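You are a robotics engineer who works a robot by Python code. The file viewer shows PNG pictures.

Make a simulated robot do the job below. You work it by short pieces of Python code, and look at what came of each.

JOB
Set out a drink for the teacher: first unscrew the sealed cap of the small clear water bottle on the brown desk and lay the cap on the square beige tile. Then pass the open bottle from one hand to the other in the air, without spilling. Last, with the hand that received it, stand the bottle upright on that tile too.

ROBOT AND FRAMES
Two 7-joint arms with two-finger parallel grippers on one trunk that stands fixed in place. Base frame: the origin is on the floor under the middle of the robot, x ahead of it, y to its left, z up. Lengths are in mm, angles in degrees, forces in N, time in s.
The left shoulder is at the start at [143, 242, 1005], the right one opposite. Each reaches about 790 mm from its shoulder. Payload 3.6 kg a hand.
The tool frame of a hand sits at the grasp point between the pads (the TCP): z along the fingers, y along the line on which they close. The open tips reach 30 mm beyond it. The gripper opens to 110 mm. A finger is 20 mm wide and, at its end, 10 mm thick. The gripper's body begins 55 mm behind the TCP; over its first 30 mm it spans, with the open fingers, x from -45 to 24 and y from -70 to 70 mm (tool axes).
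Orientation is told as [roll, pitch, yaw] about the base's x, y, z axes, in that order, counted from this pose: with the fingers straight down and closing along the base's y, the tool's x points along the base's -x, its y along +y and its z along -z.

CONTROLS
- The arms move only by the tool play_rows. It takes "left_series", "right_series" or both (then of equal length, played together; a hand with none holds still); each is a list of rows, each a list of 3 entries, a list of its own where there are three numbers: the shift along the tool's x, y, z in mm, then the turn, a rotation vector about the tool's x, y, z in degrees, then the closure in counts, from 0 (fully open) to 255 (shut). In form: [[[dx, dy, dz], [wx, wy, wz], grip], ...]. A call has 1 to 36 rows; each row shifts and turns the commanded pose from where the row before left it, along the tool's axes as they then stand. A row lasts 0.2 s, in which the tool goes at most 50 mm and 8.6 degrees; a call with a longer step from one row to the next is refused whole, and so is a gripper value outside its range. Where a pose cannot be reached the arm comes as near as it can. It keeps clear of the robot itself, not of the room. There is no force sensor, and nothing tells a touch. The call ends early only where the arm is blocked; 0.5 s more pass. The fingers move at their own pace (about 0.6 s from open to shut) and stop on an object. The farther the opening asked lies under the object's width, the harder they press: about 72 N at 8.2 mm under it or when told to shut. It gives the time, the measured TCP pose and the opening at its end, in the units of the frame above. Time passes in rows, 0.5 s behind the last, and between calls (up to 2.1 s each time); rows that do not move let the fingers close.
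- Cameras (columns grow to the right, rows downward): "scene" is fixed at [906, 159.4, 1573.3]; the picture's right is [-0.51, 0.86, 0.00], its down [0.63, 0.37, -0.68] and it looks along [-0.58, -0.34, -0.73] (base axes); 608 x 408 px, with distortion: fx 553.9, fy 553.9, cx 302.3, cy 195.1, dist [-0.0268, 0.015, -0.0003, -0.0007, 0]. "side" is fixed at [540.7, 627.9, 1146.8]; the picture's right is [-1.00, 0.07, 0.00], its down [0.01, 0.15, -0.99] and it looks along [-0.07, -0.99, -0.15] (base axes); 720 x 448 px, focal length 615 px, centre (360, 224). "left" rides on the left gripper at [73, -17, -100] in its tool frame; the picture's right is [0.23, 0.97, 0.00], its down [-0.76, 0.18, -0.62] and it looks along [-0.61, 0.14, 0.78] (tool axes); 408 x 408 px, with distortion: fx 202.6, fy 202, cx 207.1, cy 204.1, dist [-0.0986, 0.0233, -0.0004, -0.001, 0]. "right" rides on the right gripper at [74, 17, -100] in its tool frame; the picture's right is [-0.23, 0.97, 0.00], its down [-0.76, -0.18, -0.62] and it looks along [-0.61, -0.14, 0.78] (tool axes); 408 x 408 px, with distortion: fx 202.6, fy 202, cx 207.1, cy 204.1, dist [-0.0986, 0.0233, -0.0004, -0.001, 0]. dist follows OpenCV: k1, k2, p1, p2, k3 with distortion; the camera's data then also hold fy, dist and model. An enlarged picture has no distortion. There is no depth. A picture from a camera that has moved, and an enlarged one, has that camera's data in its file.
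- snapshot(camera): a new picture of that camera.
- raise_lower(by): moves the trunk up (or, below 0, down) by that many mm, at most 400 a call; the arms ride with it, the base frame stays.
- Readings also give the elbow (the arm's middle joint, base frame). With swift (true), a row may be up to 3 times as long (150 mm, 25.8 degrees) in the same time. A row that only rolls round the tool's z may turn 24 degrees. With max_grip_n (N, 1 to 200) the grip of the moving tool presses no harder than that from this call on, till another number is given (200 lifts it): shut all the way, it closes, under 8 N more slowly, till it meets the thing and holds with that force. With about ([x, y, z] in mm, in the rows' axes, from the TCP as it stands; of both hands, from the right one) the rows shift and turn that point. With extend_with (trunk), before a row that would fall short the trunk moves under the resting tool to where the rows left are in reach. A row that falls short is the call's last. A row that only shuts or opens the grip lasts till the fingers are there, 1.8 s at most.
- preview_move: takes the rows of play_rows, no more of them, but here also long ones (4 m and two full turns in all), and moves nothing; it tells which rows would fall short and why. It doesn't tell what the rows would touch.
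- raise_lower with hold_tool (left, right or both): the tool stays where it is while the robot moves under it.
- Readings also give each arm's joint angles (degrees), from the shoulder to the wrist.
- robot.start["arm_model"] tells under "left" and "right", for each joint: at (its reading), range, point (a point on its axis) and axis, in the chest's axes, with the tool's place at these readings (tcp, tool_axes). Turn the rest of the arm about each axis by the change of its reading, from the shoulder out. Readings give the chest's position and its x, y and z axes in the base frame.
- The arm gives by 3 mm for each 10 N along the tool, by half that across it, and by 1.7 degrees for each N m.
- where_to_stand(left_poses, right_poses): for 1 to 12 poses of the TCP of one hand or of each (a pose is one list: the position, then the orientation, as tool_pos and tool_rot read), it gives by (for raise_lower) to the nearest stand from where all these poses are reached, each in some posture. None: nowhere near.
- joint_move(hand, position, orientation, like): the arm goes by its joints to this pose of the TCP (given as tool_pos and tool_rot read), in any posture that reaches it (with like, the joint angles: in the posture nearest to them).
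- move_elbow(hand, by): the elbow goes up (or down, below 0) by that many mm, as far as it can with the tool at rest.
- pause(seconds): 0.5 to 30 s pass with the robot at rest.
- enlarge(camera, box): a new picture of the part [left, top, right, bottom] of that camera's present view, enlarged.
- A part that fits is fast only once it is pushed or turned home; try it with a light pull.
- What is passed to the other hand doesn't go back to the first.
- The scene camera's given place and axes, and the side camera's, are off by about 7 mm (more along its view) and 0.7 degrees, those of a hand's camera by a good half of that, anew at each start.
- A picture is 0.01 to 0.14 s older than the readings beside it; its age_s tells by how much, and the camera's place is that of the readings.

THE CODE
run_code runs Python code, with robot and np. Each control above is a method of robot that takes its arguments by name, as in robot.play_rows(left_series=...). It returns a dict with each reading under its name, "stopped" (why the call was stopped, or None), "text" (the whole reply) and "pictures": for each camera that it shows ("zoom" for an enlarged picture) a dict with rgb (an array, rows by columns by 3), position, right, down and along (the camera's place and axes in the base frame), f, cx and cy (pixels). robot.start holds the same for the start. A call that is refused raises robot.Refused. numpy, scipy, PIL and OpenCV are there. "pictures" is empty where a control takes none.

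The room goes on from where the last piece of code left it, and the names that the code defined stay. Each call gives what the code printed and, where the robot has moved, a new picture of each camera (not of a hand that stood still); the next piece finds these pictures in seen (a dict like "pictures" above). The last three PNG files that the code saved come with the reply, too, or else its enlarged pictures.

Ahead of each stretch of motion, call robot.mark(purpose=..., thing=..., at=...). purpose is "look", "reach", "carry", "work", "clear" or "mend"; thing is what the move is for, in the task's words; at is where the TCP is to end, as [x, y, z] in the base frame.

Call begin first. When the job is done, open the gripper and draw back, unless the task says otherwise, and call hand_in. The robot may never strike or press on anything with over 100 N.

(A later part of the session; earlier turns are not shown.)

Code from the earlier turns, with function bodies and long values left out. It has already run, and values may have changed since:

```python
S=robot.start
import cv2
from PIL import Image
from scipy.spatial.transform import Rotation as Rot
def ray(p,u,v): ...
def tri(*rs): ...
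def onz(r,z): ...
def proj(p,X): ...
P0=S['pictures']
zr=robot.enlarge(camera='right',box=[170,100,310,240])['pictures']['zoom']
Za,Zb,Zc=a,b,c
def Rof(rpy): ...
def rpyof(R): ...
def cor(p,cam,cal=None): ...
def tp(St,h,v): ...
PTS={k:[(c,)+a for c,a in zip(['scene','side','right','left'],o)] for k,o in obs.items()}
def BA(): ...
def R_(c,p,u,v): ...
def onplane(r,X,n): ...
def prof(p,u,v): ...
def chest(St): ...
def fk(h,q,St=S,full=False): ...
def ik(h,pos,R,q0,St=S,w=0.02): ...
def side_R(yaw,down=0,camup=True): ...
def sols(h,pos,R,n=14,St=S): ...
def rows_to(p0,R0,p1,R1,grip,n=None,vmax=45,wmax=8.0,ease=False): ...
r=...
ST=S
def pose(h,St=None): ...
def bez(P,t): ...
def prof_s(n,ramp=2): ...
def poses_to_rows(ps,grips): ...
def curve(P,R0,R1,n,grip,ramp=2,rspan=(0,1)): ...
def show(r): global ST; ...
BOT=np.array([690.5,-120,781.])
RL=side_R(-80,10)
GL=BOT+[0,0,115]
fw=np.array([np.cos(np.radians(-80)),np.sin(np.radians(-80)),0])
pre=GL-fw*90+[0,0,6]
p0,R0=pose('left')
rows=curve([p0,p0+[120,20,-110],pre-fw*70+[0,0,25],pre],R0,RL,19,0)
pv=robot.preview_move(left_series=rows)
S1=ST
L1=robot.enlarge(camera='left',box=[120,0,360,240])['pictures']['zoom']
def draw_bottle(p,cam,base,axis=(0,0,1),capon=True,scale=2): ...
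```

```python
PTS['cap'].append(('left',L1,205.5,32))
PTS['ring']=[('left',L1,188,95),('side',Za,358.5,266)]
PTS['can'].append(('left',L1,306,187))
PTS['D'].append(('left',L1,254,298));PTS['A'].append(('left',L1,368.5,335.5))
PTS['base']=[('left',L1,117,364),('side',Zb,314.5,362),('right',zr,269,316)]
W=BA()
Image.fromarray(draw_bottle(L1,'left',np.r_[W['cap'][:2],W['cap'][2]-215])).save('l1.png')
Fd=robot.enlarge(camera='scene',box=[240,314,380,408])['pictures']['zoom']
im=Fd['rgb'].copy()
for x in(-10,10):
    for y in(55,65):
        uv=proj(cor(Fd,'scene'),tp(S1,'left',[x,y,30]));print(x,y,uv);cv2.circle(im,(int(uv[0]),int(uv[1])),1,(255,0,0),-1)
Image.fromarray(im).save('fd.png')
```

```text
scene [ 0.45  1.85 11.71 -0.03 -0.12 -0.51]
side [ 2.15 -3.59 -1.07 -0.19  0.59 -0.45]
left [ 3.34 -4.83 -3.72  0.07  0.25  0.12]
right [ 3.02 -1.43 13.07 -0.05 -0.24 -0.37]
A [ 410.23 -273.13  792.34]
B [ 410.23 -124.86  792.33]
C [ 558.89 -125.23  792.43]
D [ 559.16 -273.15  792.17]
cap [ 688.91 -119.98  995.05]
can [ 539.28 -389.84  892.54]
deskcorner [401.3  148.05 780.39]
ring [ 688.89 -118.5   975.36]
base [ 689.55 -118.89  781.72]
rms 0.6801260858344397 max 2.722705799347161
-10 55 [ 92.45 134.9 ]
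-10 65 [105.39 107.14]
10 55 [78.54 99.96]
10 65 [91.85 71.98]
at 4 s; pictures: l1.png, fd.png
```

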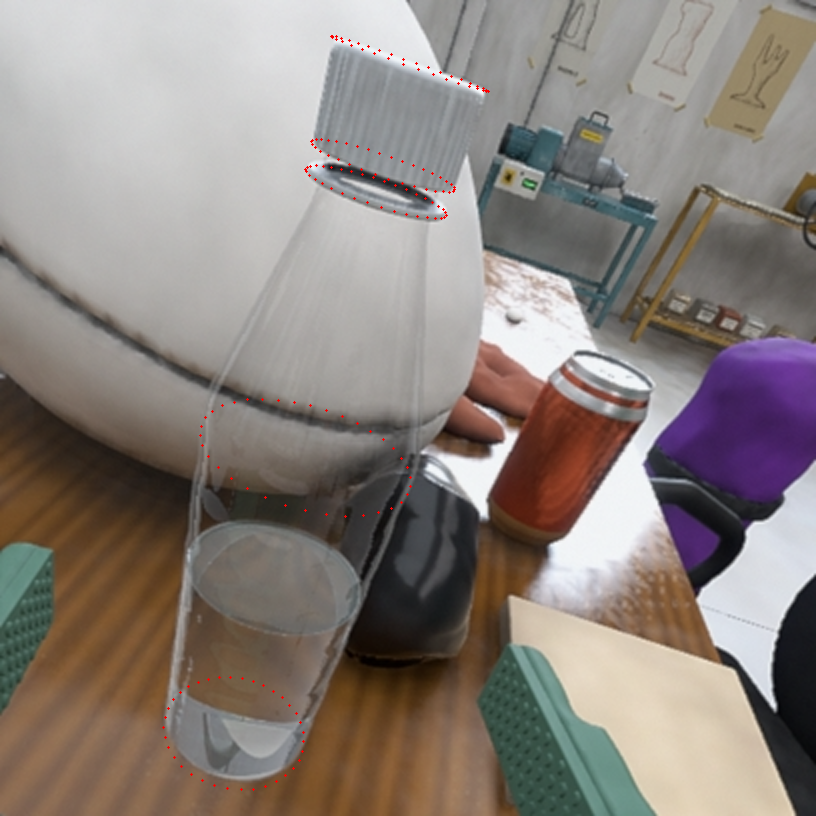

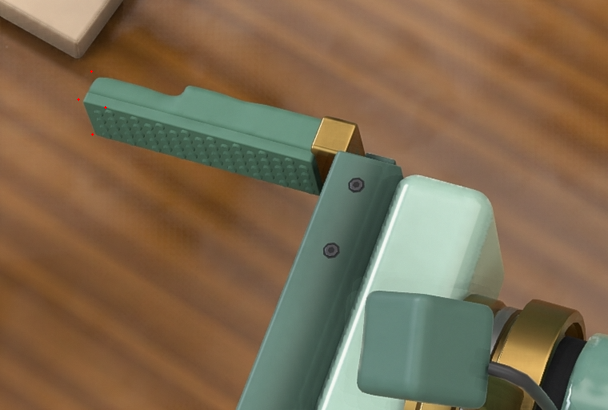

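```python
BOT=np.array([689,-119,780.5]);GL=BOT+[0,0,115]
p0,R0=pose('left')
rows=curve([p0,GL],R0,RL,5,(0,50),ramp=1)+[[[0,0,0],[0,0,0],50],[[0,0,0],[0,0,0],255]]
robot.mark(purpose='reach',thing='water bottle',at=[float(x) for x in GL])
show(robot.play_rows(left_series=rows,max_grip_n=40))
```

```text
rows 5 max step 22.3 0.1
t: 7.7
left_tool_pos: [689.6, -118.3, 896.6]
left_tool_rot: [-2.0, 79.7, 97.9]
left_width: 62.2
left_joint angles: [87.1, 5.9, -59.7, 59.8, -75.3, 47.5, -74.1]
left_elbow: [436.7, 248.0, 896.4]
right_tool_pos: [350.7, -216.5, 1150.6]
right_tool_rot: [0.0, 0.1, -0.1]
right_width: 110.0
right_joint angles: [165.1, 48.0, -85.4, 109.1, -103.0, 156.6, -171.3]
right_elbow: [273.2, -457.2, 1195.4]
left joints allow a turn about the tool's z of: [100.0, -310.0]
trunk travel left (down, up): [-125.0, 638.0]
chest position: [125.4, -0.1, 1012.1]
chest axes: [[0.9382, 0.0001, -0.346], [0.0, 1.0, 0.0002], [0.346, -0.0002, 0.9382]]
at 8 s; pictures: scene, left, side
```

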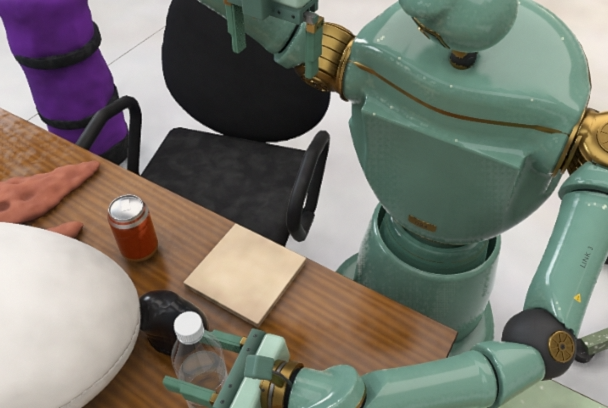

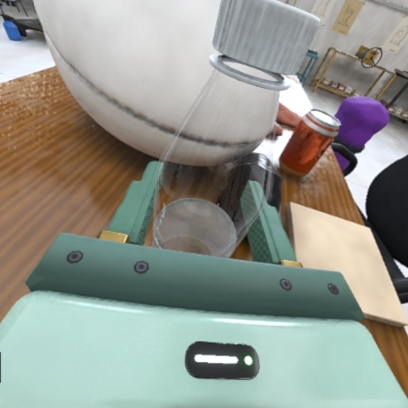

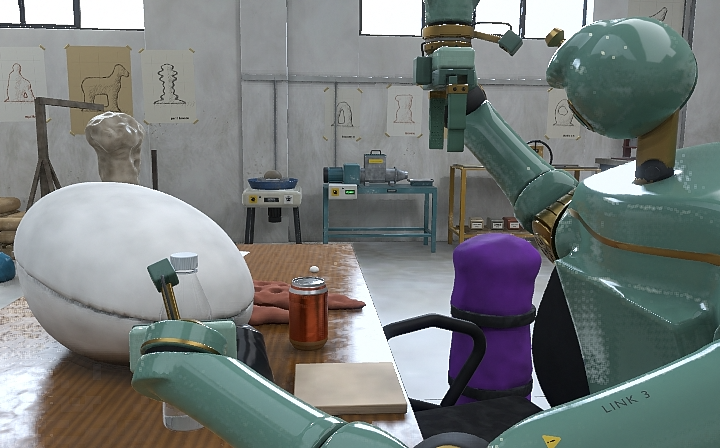

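```python
S2=ST
pL,RLm=pose('left')
B_in_L=RLm.T@(BOT-pL);A_in_L=RLm.T@np.array([0,0,1.])
def Rz(a): return Rot.from_euler('z',a,degrees=True).as_matrix()
WP=np.array([530,-20,955.])
rows=curve([pL,pL+[0,0,55],WP+[50,-30,0],WP],RLm,Rz(-23)@RLm,11,255,ramp=2,rspan=(0.1,1))
pv=robot.preview_move(left_series=rows);print(pv['text'])
if pv['text'].startswith('every'):
    robot.mark(purpose='carry',thing='water bottle',at=[float(x) for x in WP])
    show(robot.play_rows(left_series=rows))
```

```text
rows 11 max step 27.8 2.8
every row is in reach
t: 10.2
left_tool_pos: [529.7, -19.3, 952.2]
left_tool_rot: [-1.5, 79.8, 75.3]
left_width: 60.1
left_joint angles: [83.8, 30.2, -56.7, 98.4, -68.8, 63.9, -72.6]
left_elbow: [402.4, 378.9, 893.6]
right_tool_pos: [350.5, -216.3, 1150.7]
right_tool_rot: [0.0, 0.1, -0.1]
right_width: 110.0
right_joint angles: [165.1, 48.1, -85.4, 109.1, -103.0, 156.5, -171.3]
right_elbow: [273.2, -457.2, 1195.4]
left joints allow a turn about the tool's z of: [100.0, -320.0]
trunk travel left (down, up): [-125.0, 638.0]
chest position: [125.2, 0.1, 1012.2]
chest axes: [[0.9383, 0.0, -0.3458], [0.0, 1.0, 0.0], [0.3458, 0.0, 0.9383]]
at 10 s; pictures: scene, left, side
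```

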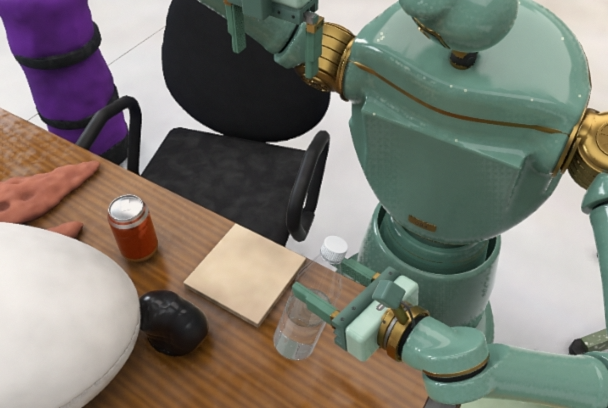

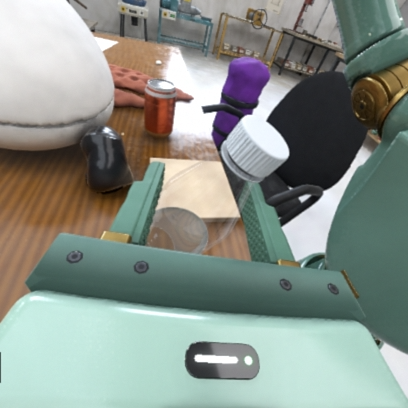

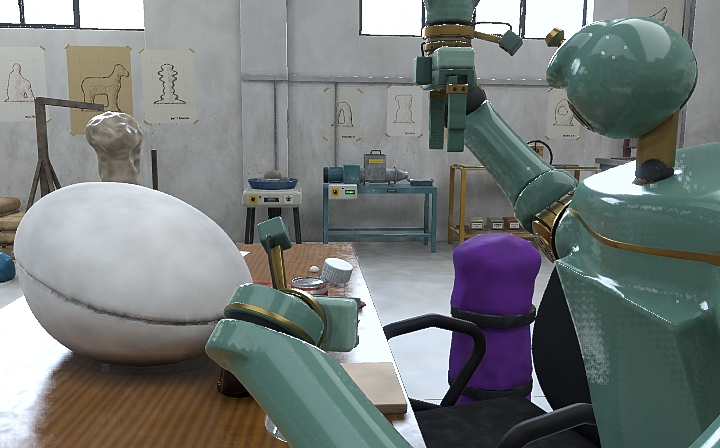

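```python
S3=ST
E1=robot.enlarge(camera='scene',box=[235,225,435,370])['pictures']['zoom']
E2=robot.enlarge(camera='side',box=[190,230,430,448])['pictures']['zoom']
E3=robot.enlarge(camera='left',box=[120,100,300,280])['pictures']['zoom']
E4=robot.enlarge(camera='right',box=[230,90,408,268])['pictures']['zoom']
im=np.zeros((410+448,720+408,3),np.uint8)
im[:E1['rgb'].shape[0],:E1['rgb'].shape[1]]=E1['rgb'];im[410:,:720]=E2['rgb'];im[:408,720:]=E3['rgb'];im[410:818,720:]=E4['rgb']
for i,e in enumerate((E1,E2)): Image.fromarray(e['rgb']).save(f'e{i}.png')
Image.fromarray(cv2.resize(np.hstack([E3['rgb'],E4['rgb']]),None,fx=1.5,fy=1.5,interpolation=cv2.INTER_CUBIC)).save('e2.png')
```

```text
at 10 s; pictures: e0.png, e1.png, e2.png
```

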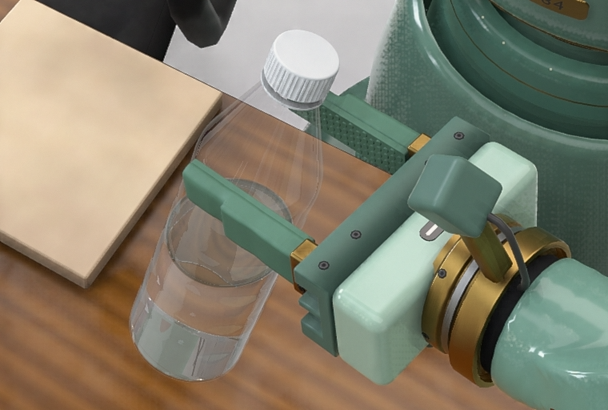

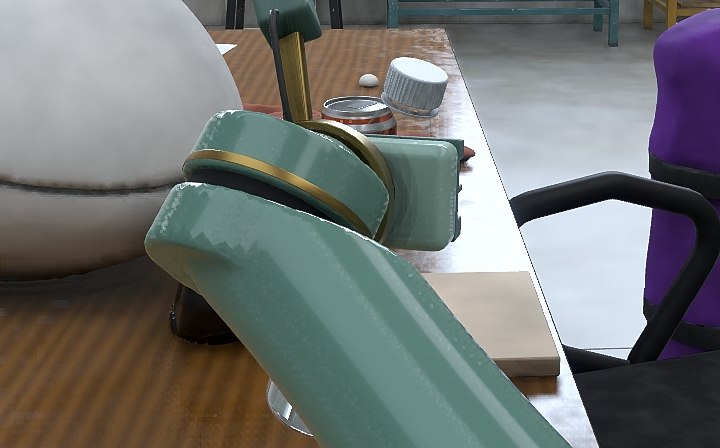

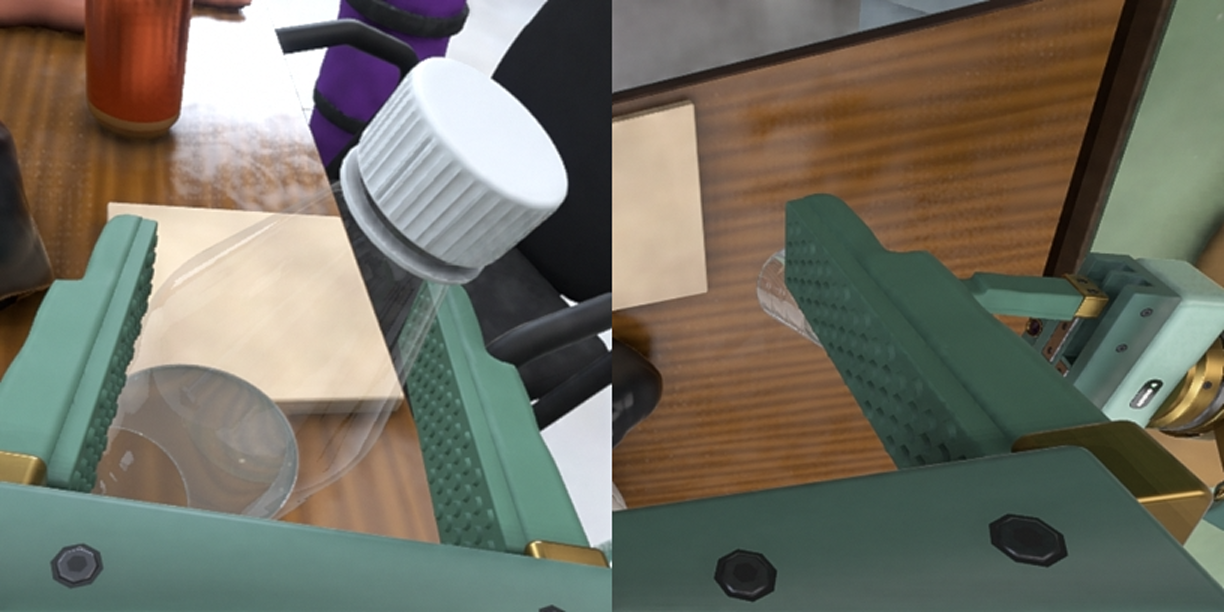

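```python
ct,e=tri(R_('scene',E1,307,54),R_('side',E2,418,70),R_('left',E3,487/1.5,132/1.5));print('cap top',ct,e)
bs,e=tri(R_('scene',E1,183,340),R_('side',E2,322,395));print('base',bs,e)
o,d=R_('scene',E1,183,340)
t=np.linspace(700,1100,4001);X=o+t[:,None]*d;D=np.linalg.norm(X-ct,axis=1);i=np.where(np.diff(np.sign(D-214)))[0];print(X[i])
b=X[i[-1]];ax=(ct-b)/214;print(ax,np.degrees(np.arccos(ax[2])))
Image.fromarray(draw_bottle(E1,'scene',ct-ax*215,ax)).save('a.png')
Image.fromarray(draw_bottle(E3,'left',ct-ax*215,ax)).save('b.png')
Image.fromarray(draw_bottle(E2,'side',ct-ax*215,ax,scale=1)).save('c.png')
```

```text
cap top [ 506.37  -26.14 1003.5 ] [0.22 0.13 0.17]
base [562.98 -58.1  803.31] [4.07 4.07]
[[565.99 -57.39 800.39]]
[-0.28  0.15  0.95] 18.36139992588359
at 10 s; pictures: a.png, b.png, c.png
```

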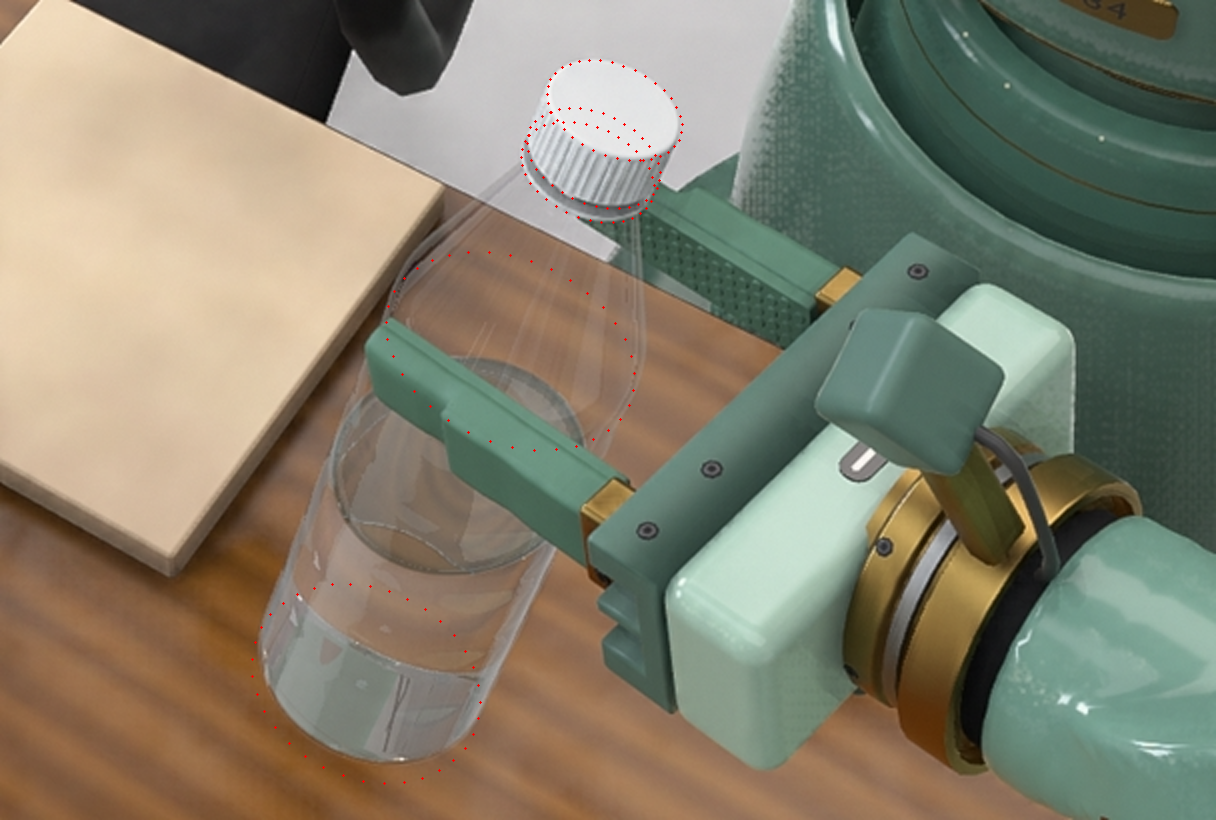

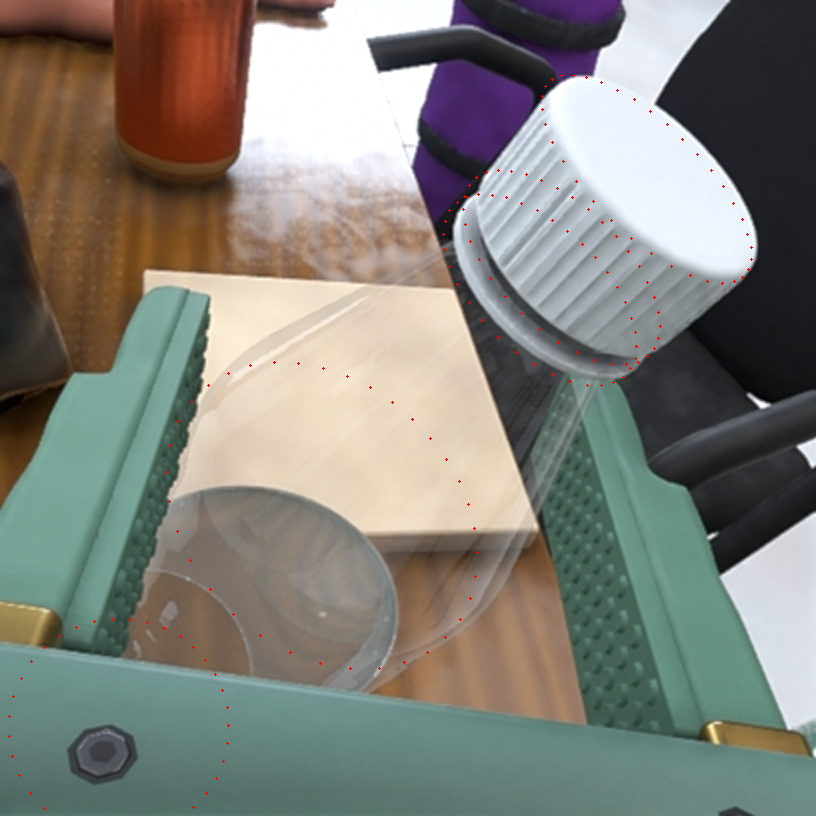

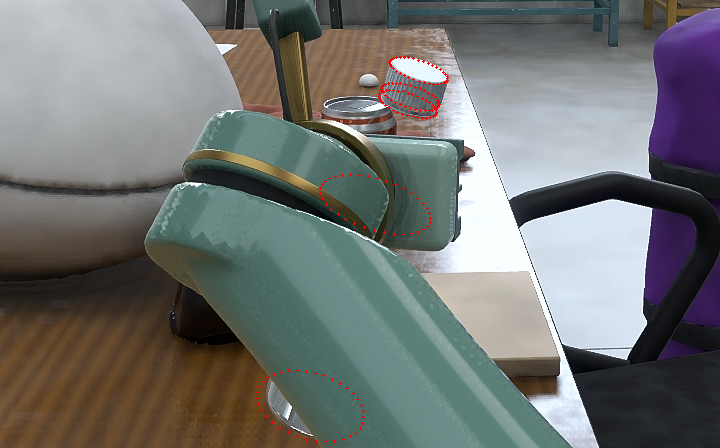

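```python
print([s['t'] for s in (S1,S2,S3)],[s['left_width'] for s in (S1,S2,S3)],S2['stopped'],S3['stopped'])
print({k:v for k,v in S3.items() if k not in('pictures','text')})
print(list(S2['pictures']),list(seen))
print(np.array([r[0] for r in rows]).round(1), [r[2] for r in rows])
n1=robot.snapshot(camera='left');print(n1['text'])
print(proj(cor(n1['pictures']['left'],'left'),ct))
Image.fromarray(cv2.resize(n1['pictures']['left']['rgb'],None,fx=2,fy=2,interpolation=cv2.INTER_CUBIC)).save('n.png')
import os;print(sorted(os.listdir('.')))
```

```text
[4.3, 7.7, 10.2] [110.1, 62.2, 60.1] None None
{'stopped': None, 't': 10.2, 'left_tool_pos': [529.7, -19.3, 952.2], 'left_tool_rot': [-1.5, 79.8, 75.3], 'left_width': 60.1, 'left_joint angles': [83.8, 30.2, -56.7, 98.4, -68.8, 63.9, -72.6], 'left_elbow': [402.4, 378.9, 893.6], 'right_tool_pos': [350.5, -216.3, 1150.7], 'right_tool_rot': [0.0, 0.1, -0.1], 'right_width': 110.0, 'right_joint angles': [165.1, 48.1, -85.4, 109.1, -103.0, 156.5, -171.3], 'right_elbow': [273.2, -457.2, 1195.4], "left joints allow a turn about the tool's z of": [100.0, -320.0], 'trunk travel left (down, up)': [-125.0, 638.0], 'chest position': [125.2, 0.1, 1012.2], 'chest axes': [[0.9383, 0.0, -0.3458], [0.0, 1.0, 0.0], [0.3458, 0.0, 0.9383]]}
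[] ['scene', 'right', 'left', 'side']
[[  5.7   0.4  -1.4]
 [ 10.    2.9  -4.5]
 [ 11.4   9.2 -10.4]
 [  7.9  14.6 -13.3]
 [  5.   18.9 -14.7]
 [  2.7  22.1 -15. ]
 [  1.   23.9 -14.2]
 [ -0.2  24.4 -12.6]
 [ -0.9  23.2 -10.3]
 [ -0.7  14.   -5.3]
 [ -0.3   6.4  -2.2]] [255, 255, 255, 255, 255, 255, 255, 255, 255, 255, 255]
taken
[265.18 136.6 ]
['.link', '.mark', '.new', '.shown', 'a.png', 'b.png', 'c.png', 'e0.png', 'e1.png', 'e2.png', 'fd.png', 'l1.png', 'n.png', 'now.json', 'pics', 'printed.txt', 'tips.png']
at 10 s; pictures: n.png
```

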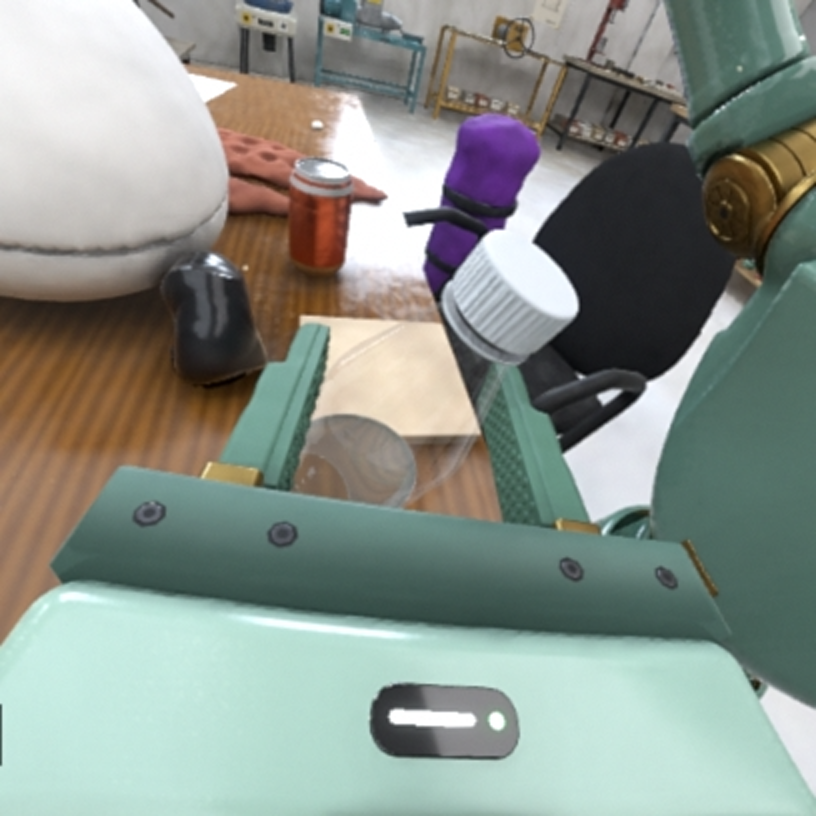

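```python
r=robot.pause(seconds=0.5);print(r['t'],r['left_width'],r['left_tool_pos'],r['left_tool_rot']);ST=r
E1b=robot.enlarge(camera='scene',box=[235,225,435,370])['pictures']['zoom']
E3b=robot.enlarge(camera='left',box=[120,100,300,280])['pictures']['zoom']
Image.fromarray(draw_bottle(E1b,'scene',ct-ax*215,ax)).save('a.png')
Image.fromarray(draw_bottle(E3b,'left',ct-ax*215,ax)).save('b.png')
print(sorted(os.listdir('pics')))
```

```text
10.7 60.1 [529.6, -20.0, 953.6] [-1.6, 79.8, 75.5]
['000_left.json', '000_left.png', '000_right.json', '000_right.png', '000_scene.json', '000_scene.png', '000_side.json', '000_side.png', '001_left.json', '001_left.png', '001_right.json', '001_right.png', '001_scene.json', '001_scene.png', '001_side.json', '001_side.png', '002_zoom.json', '002_zoom.png', '003_zoom.json', '003_zoom.png', '004_zoom.json', '004_zoom.png', '005_zoom.json', '005_zoom.png', '006_zoom.json', '006_zoom.png', '007_zoom.json', '007_zoom.png', '008_zoom.json', '008_zoom.png', '009_zoom.json', '009_zoom.png', '010_zoom.json', '010_zoom.png', '011_zoom.json', '011_zoom.png', '012_zoom.json', '012_zoom.png', '013_zoom.json', '013_zoom.png', '014_zoom.json', '014_zoom.png', '015_zoom.json', '015_zoom.png', '016_zoom.json', '016_zoom.png', '017_zoom.json', '017_zoom.png', '018_zoom.json', '018_zoom.png', '019_zoom.json', '019_zoom.png', '020_zoom.json', '020_zoom.png', '022_left.json', '022_left.png', '022_right.json', '022_right.png', '022_scene.json', '022_scene.png', '022_side.json', '022_side.png', '025_left.json', '025_left.png', '025_right.json', '025_right.png', '025_scene.json', '025_scene.png', '025_side.json', '025_side.png', '026_zoom.json', '026_zoom.png', '027_zoom.json', '027_zoom.png', '029_left.json', '029_left.png', '029_right.json', '029_right.png',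 '029_scene.json', '029_scene.png', '029_side.json', '029_side.png', '032_left.json', '032_left.png', '032_right.json', '032_right.png', '032_scene.json', '032_scene.png', '032_side.json', '032_side.png', '033_zoom.json', '033_zoom.png', '034_zoom.json', '034_zoom.png', '035_zoom.json', '035_zoom.png', '036_zoom.json', '036_zoom.png', '037_left.json', '037_left.png', '039_zoom.json', '039_zoom.png', '040_zoom.json', '040_zoom.png']
at 11 s; pictures: scene, side, a.png, b.png
```

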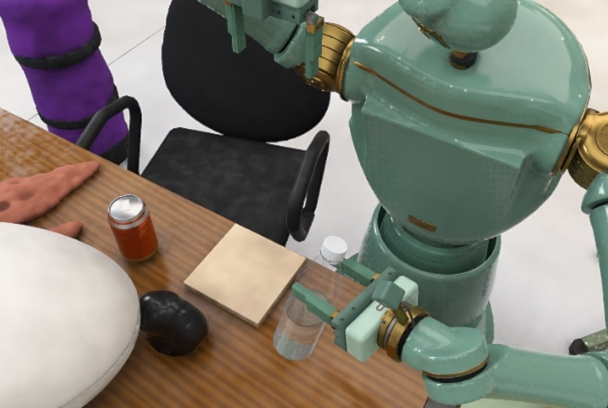

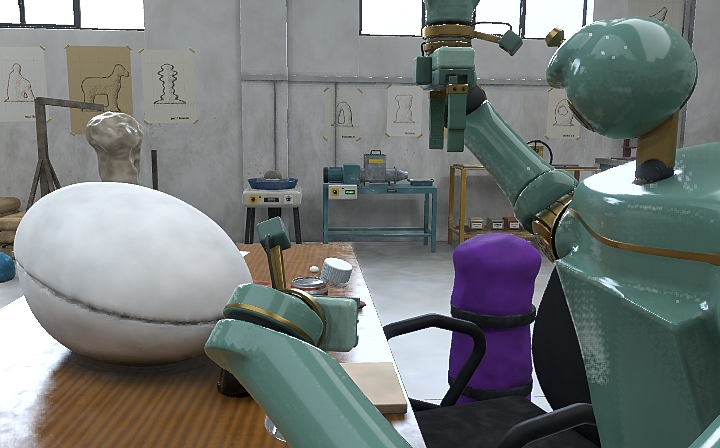

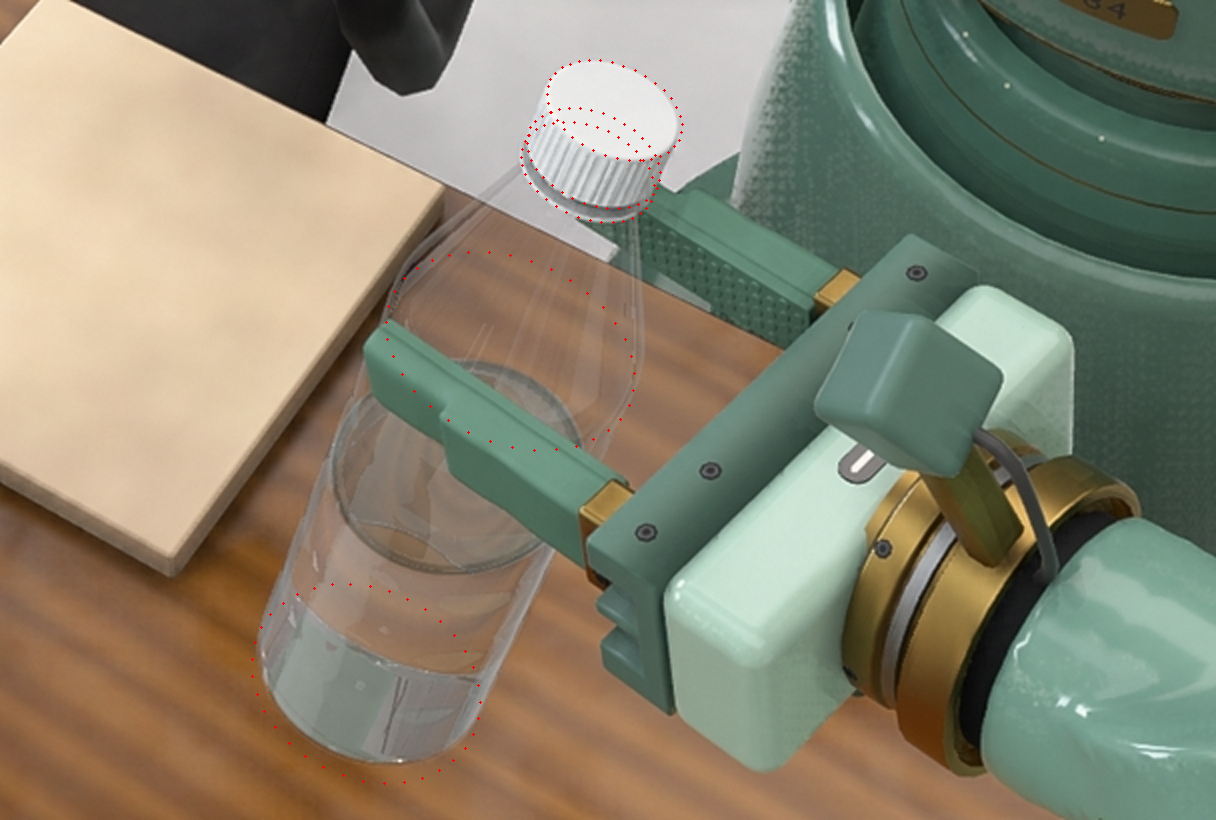

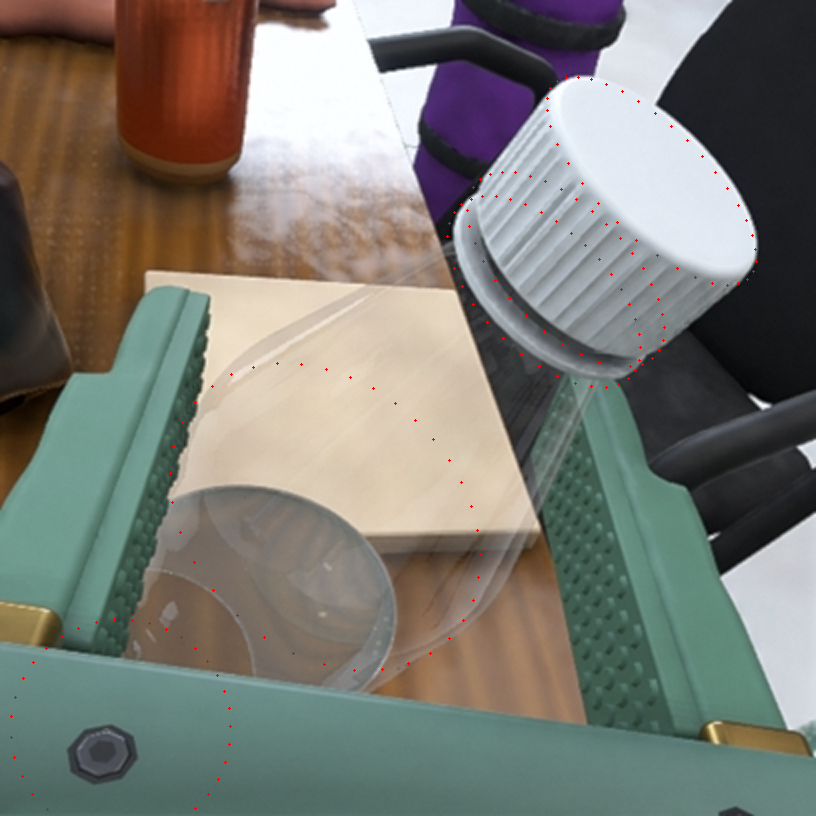

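```python
a=np.array(Image.open('pics/029_left.png'))[110:290,110:310];b=np.array(Image.open('pics/029_scene.png'))[300:408,150:270]
Image.fromarray(np.hstack([cv2.resize(a,(800,720),interpolation=cv2.INTER_CUBIC),cv2.resize(b,(800,720),interpolation=cv2.INTER_CUBIC)])).save('g.png')
pL,RLm=pose('left');print('cap in tool',RLm.T@(ct-pose('left',S3)[0]),'axis in tool',RLm.T@ax)
```

```text
cap in tool [52.69 20.95  2.6 ] axis in tool [ 0.92  0.3  -0.25]
at 11 s; pictures: g.png
```

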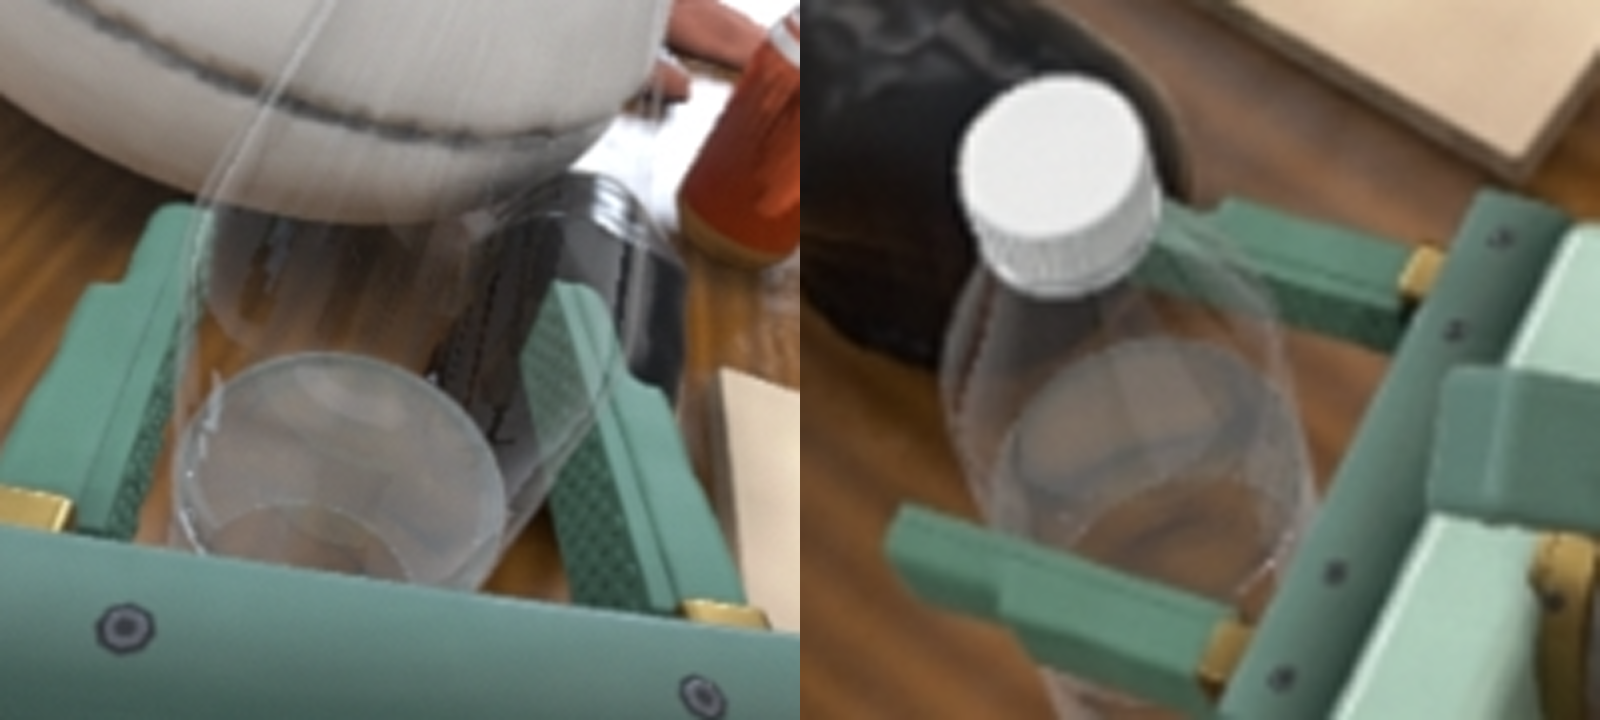

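```python
p3,R3=pose('left',S3)
cap_L=R3.T@(ct-p3);ax_L=R3.T@ax;ax_L/=np.linalg.norm(ax_L)
pL,RLm=pose('left')
a=RLm@ax_L;v=np.cross(a,[0,0,1]);Rup=Rot.from_rotvec(v/np.linalg.norm(v)*np.arccos(a[2])).as_matrix()@RLm
base_L=cap_L-214.5*ax_L
tgt=np.array([528,-30,782.])-Rup@base_L
print(tgt,rpyof(Rup))
rows=curve([pL,np.r_[(pL[:2]+tgt[:2])/2,pL[2]+1],np.r_[tgt[:2],pL[2]-2],tgt],RLm,Rup,7,255,ramp=1,rspan=(0,0.75))
pv=robot.preview_move(left_series=rows);print(pv['text'])
if pv['text'].startswith('every'):
    robot.mark(purpose='mend',thing='water bottle',at=[float(x) for x in tgt])
    show(robot.play_rows(left_series=rows))
E1=robot.enlarge(camera='scene',box=[235,225,435,370])['pictures']['zoom']
E2=robot.enlarge(camera='side',box=[190,230,430,448])['pictures']['zoom']
E3=robot.enlarge(camera='left',box=[120,100,300,280])['pictures']['zoom']
pL,RLm=pose('left')
Image.fromarray(draw_bottle(E1,'scene',pL+RLm@base_L,RLm@ax_L)).save('a.png')
Image.fromarray(draw_bottle(E3,'left',pL+RLm@base_L,RLm@ax_L)).save('b.png')
Image.fromarray(draw_bottle(E2,'side',pL+RLm@base_L,RLm@ax_L,scale=1)).save('c.png')
```

```text
[536.17 -15.21 942.31] [ 50.73  67.18 126.22]
rows 7 max step 3.7 4.1
every row is in reach
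t: 12.3
left_tool_pos: [535.2, -15.4, 942.8]
left_tool_rot: [51.1, 67.5, 126.4]
left_width: 60.1
left_joint angles: [87.6, 29.8, -60.6, 93.9, -67.4, 70.0, -60.5]
left_elbow: [410.0, 374.3, 909.7]
right_tool_pos: [350.5, -216.3, 1150.7]
right_tool_rot: [0.0, 0.1, -0.1]
right_width: 110.0
right_joint angles: [165.1, 48.1, -85.4, 109.1, -103.0, 156.6, -171.3]
right_elbow: [273.2, -457.2, 1195.4]
left joints allow a turn about the tool's z of: [110.0, -300.0]
trunk travel left (down, up): [-125.0, 638.0]
chest position: [125.3, 0.1, 1012.1]
chest axes: [[0.9383, 0.0, -0.3458], [0.0, 1.0, 0.0], [0.3458, 0.0, 0.9383]]
at 12 s; pictures: scene, left, side, a.png, b.png, c.png
```

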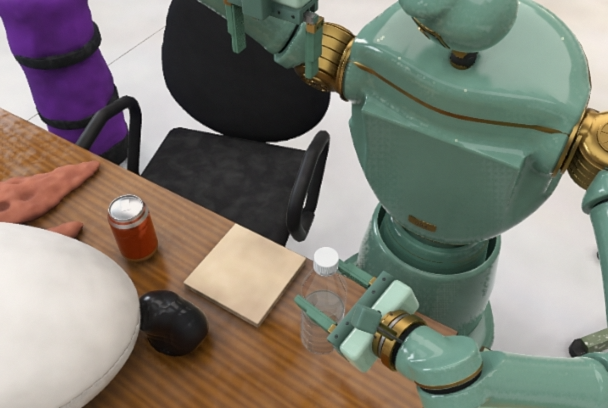

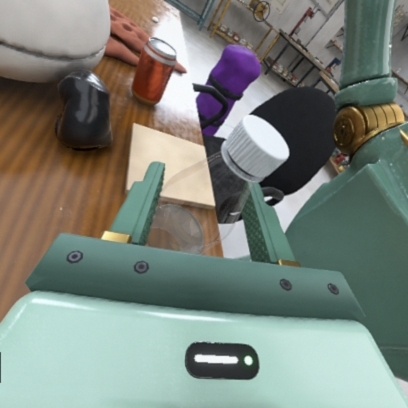

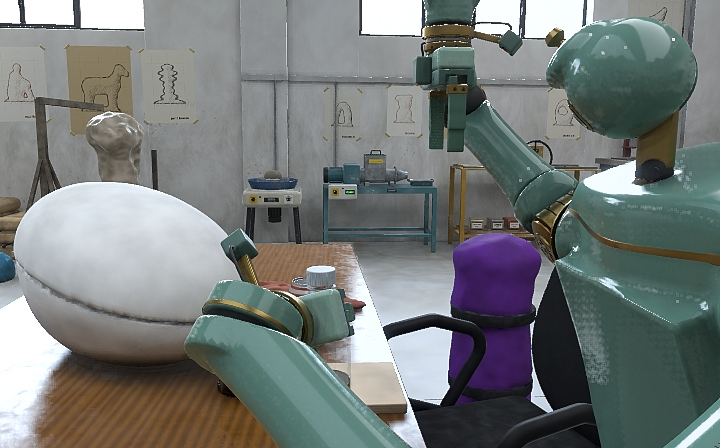

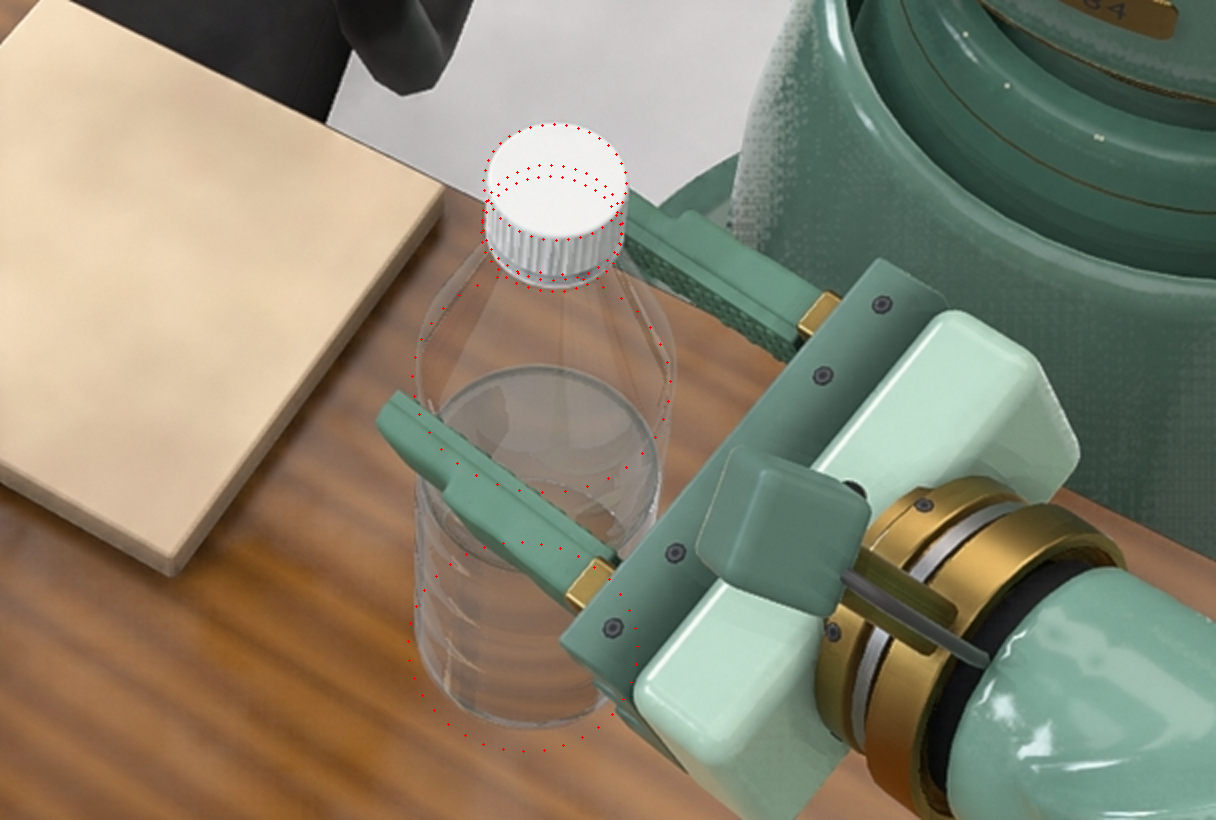

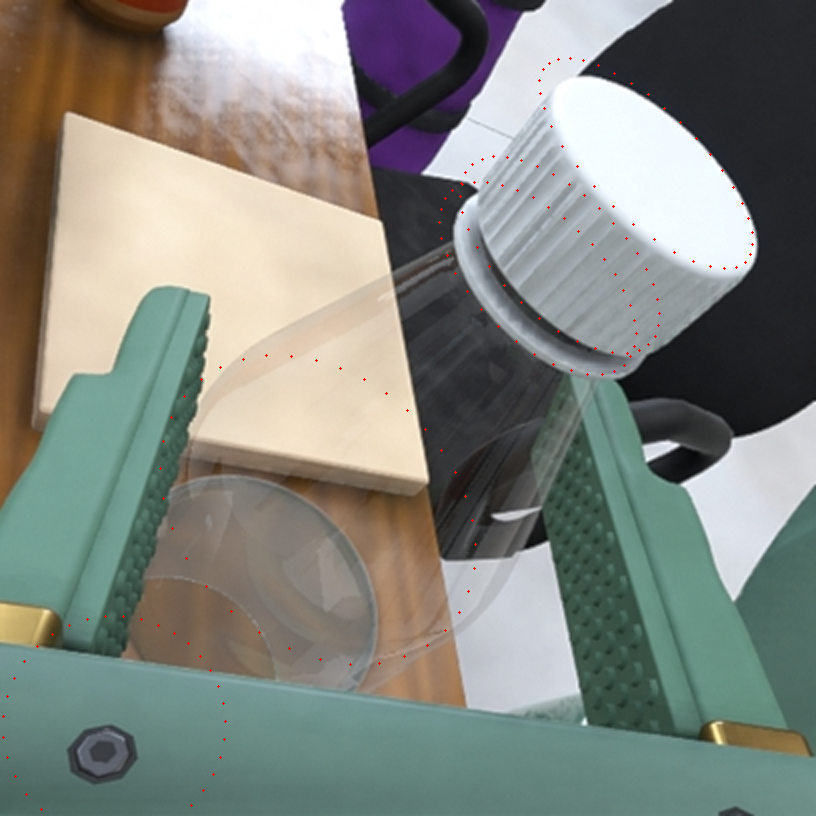

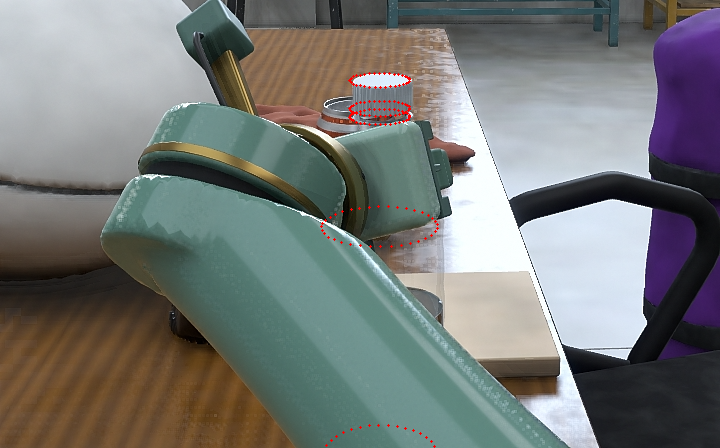

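```python
pL,RLm=pose('left')
BOT=np.array([527,-30,780.5])
RL=side_R(-103,10);GL=BOT+[0,0,105]
p1=pL+[0,0,-3]
rows=poses_to_rows([(pL,RLm),(p1,RLm),(p1,RLm),(p1,RLm)],[255,255,35])
rows+=curve([p1,GL],RLm,RL,5,35,ramp=1)
pv=robot.preview_move(left_series=rows);print(pv['text'])
if pv['text'].startswith('every'):
    robot.mark(purpose='mend',thing='water bottle',at=[float(x) for x in GL])
    show(robot.play_rows(left_series=rows,max_grip_n=200))
pL,RLm=pose('left')
E1=robot.enlarge(camera='scene',box=[235,225,435,370])['pictures']['zoom']
E2=robot.enlarge(camera='side',box=[190,230,430,448])['pictures']['zoom']
E3=robot.enlarge(camera='left',box=[90,0,370,280])['pictures']['zoom']
Image.fromarray(draw_bottle(E1,'scene',BOT)).save('a.png')
Image.fromarray(draw_bottle(E3,'left',BOT)).save('b.png')
Image.fromarray(draw_bottle(E2,'side',BOT,scale=1)).save('c.png')
```

```text
rows 5 max step 14.2 4.5
every row is in reach
t: 14.6
left_tool_pos: [527.3, -31.4, 885.9]
left_tool_rot: [0.3, 79.8, 76.9]
left_width: 95.2
left_joint angles: [76.9, 28.7, -59.1, 96.2, -70.1, 62.3, -79.7]
left_elbow: [388.6, 370.9, 860.8]
right_tool_pos: [350.2, -216.4, 1150.8]
right_tool_rot: [0.0, 0.1, -0.1]
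right_width: 110.0
right_joint angles: [165.1, 48.0, -85.4, 109.1, -103.0, 156.5, -171.3]
right_elbow: [273.2, -457.2, 1195.4]
left joints allow a turn about the tool's z of: [90.0, -330.0]
trunk travel left (down, up): [-125.0, 638.0]
chest position: [125.0, 0.0, 1012.2]
chest axes: [[0.9384, 0.0, -0.3455], [0.0, 1.0, 0.0001], [0.3455, -0.0001, 0.9384]]
at 15 s; pictures: scene, left, side, a.png, b.png, c.png
```

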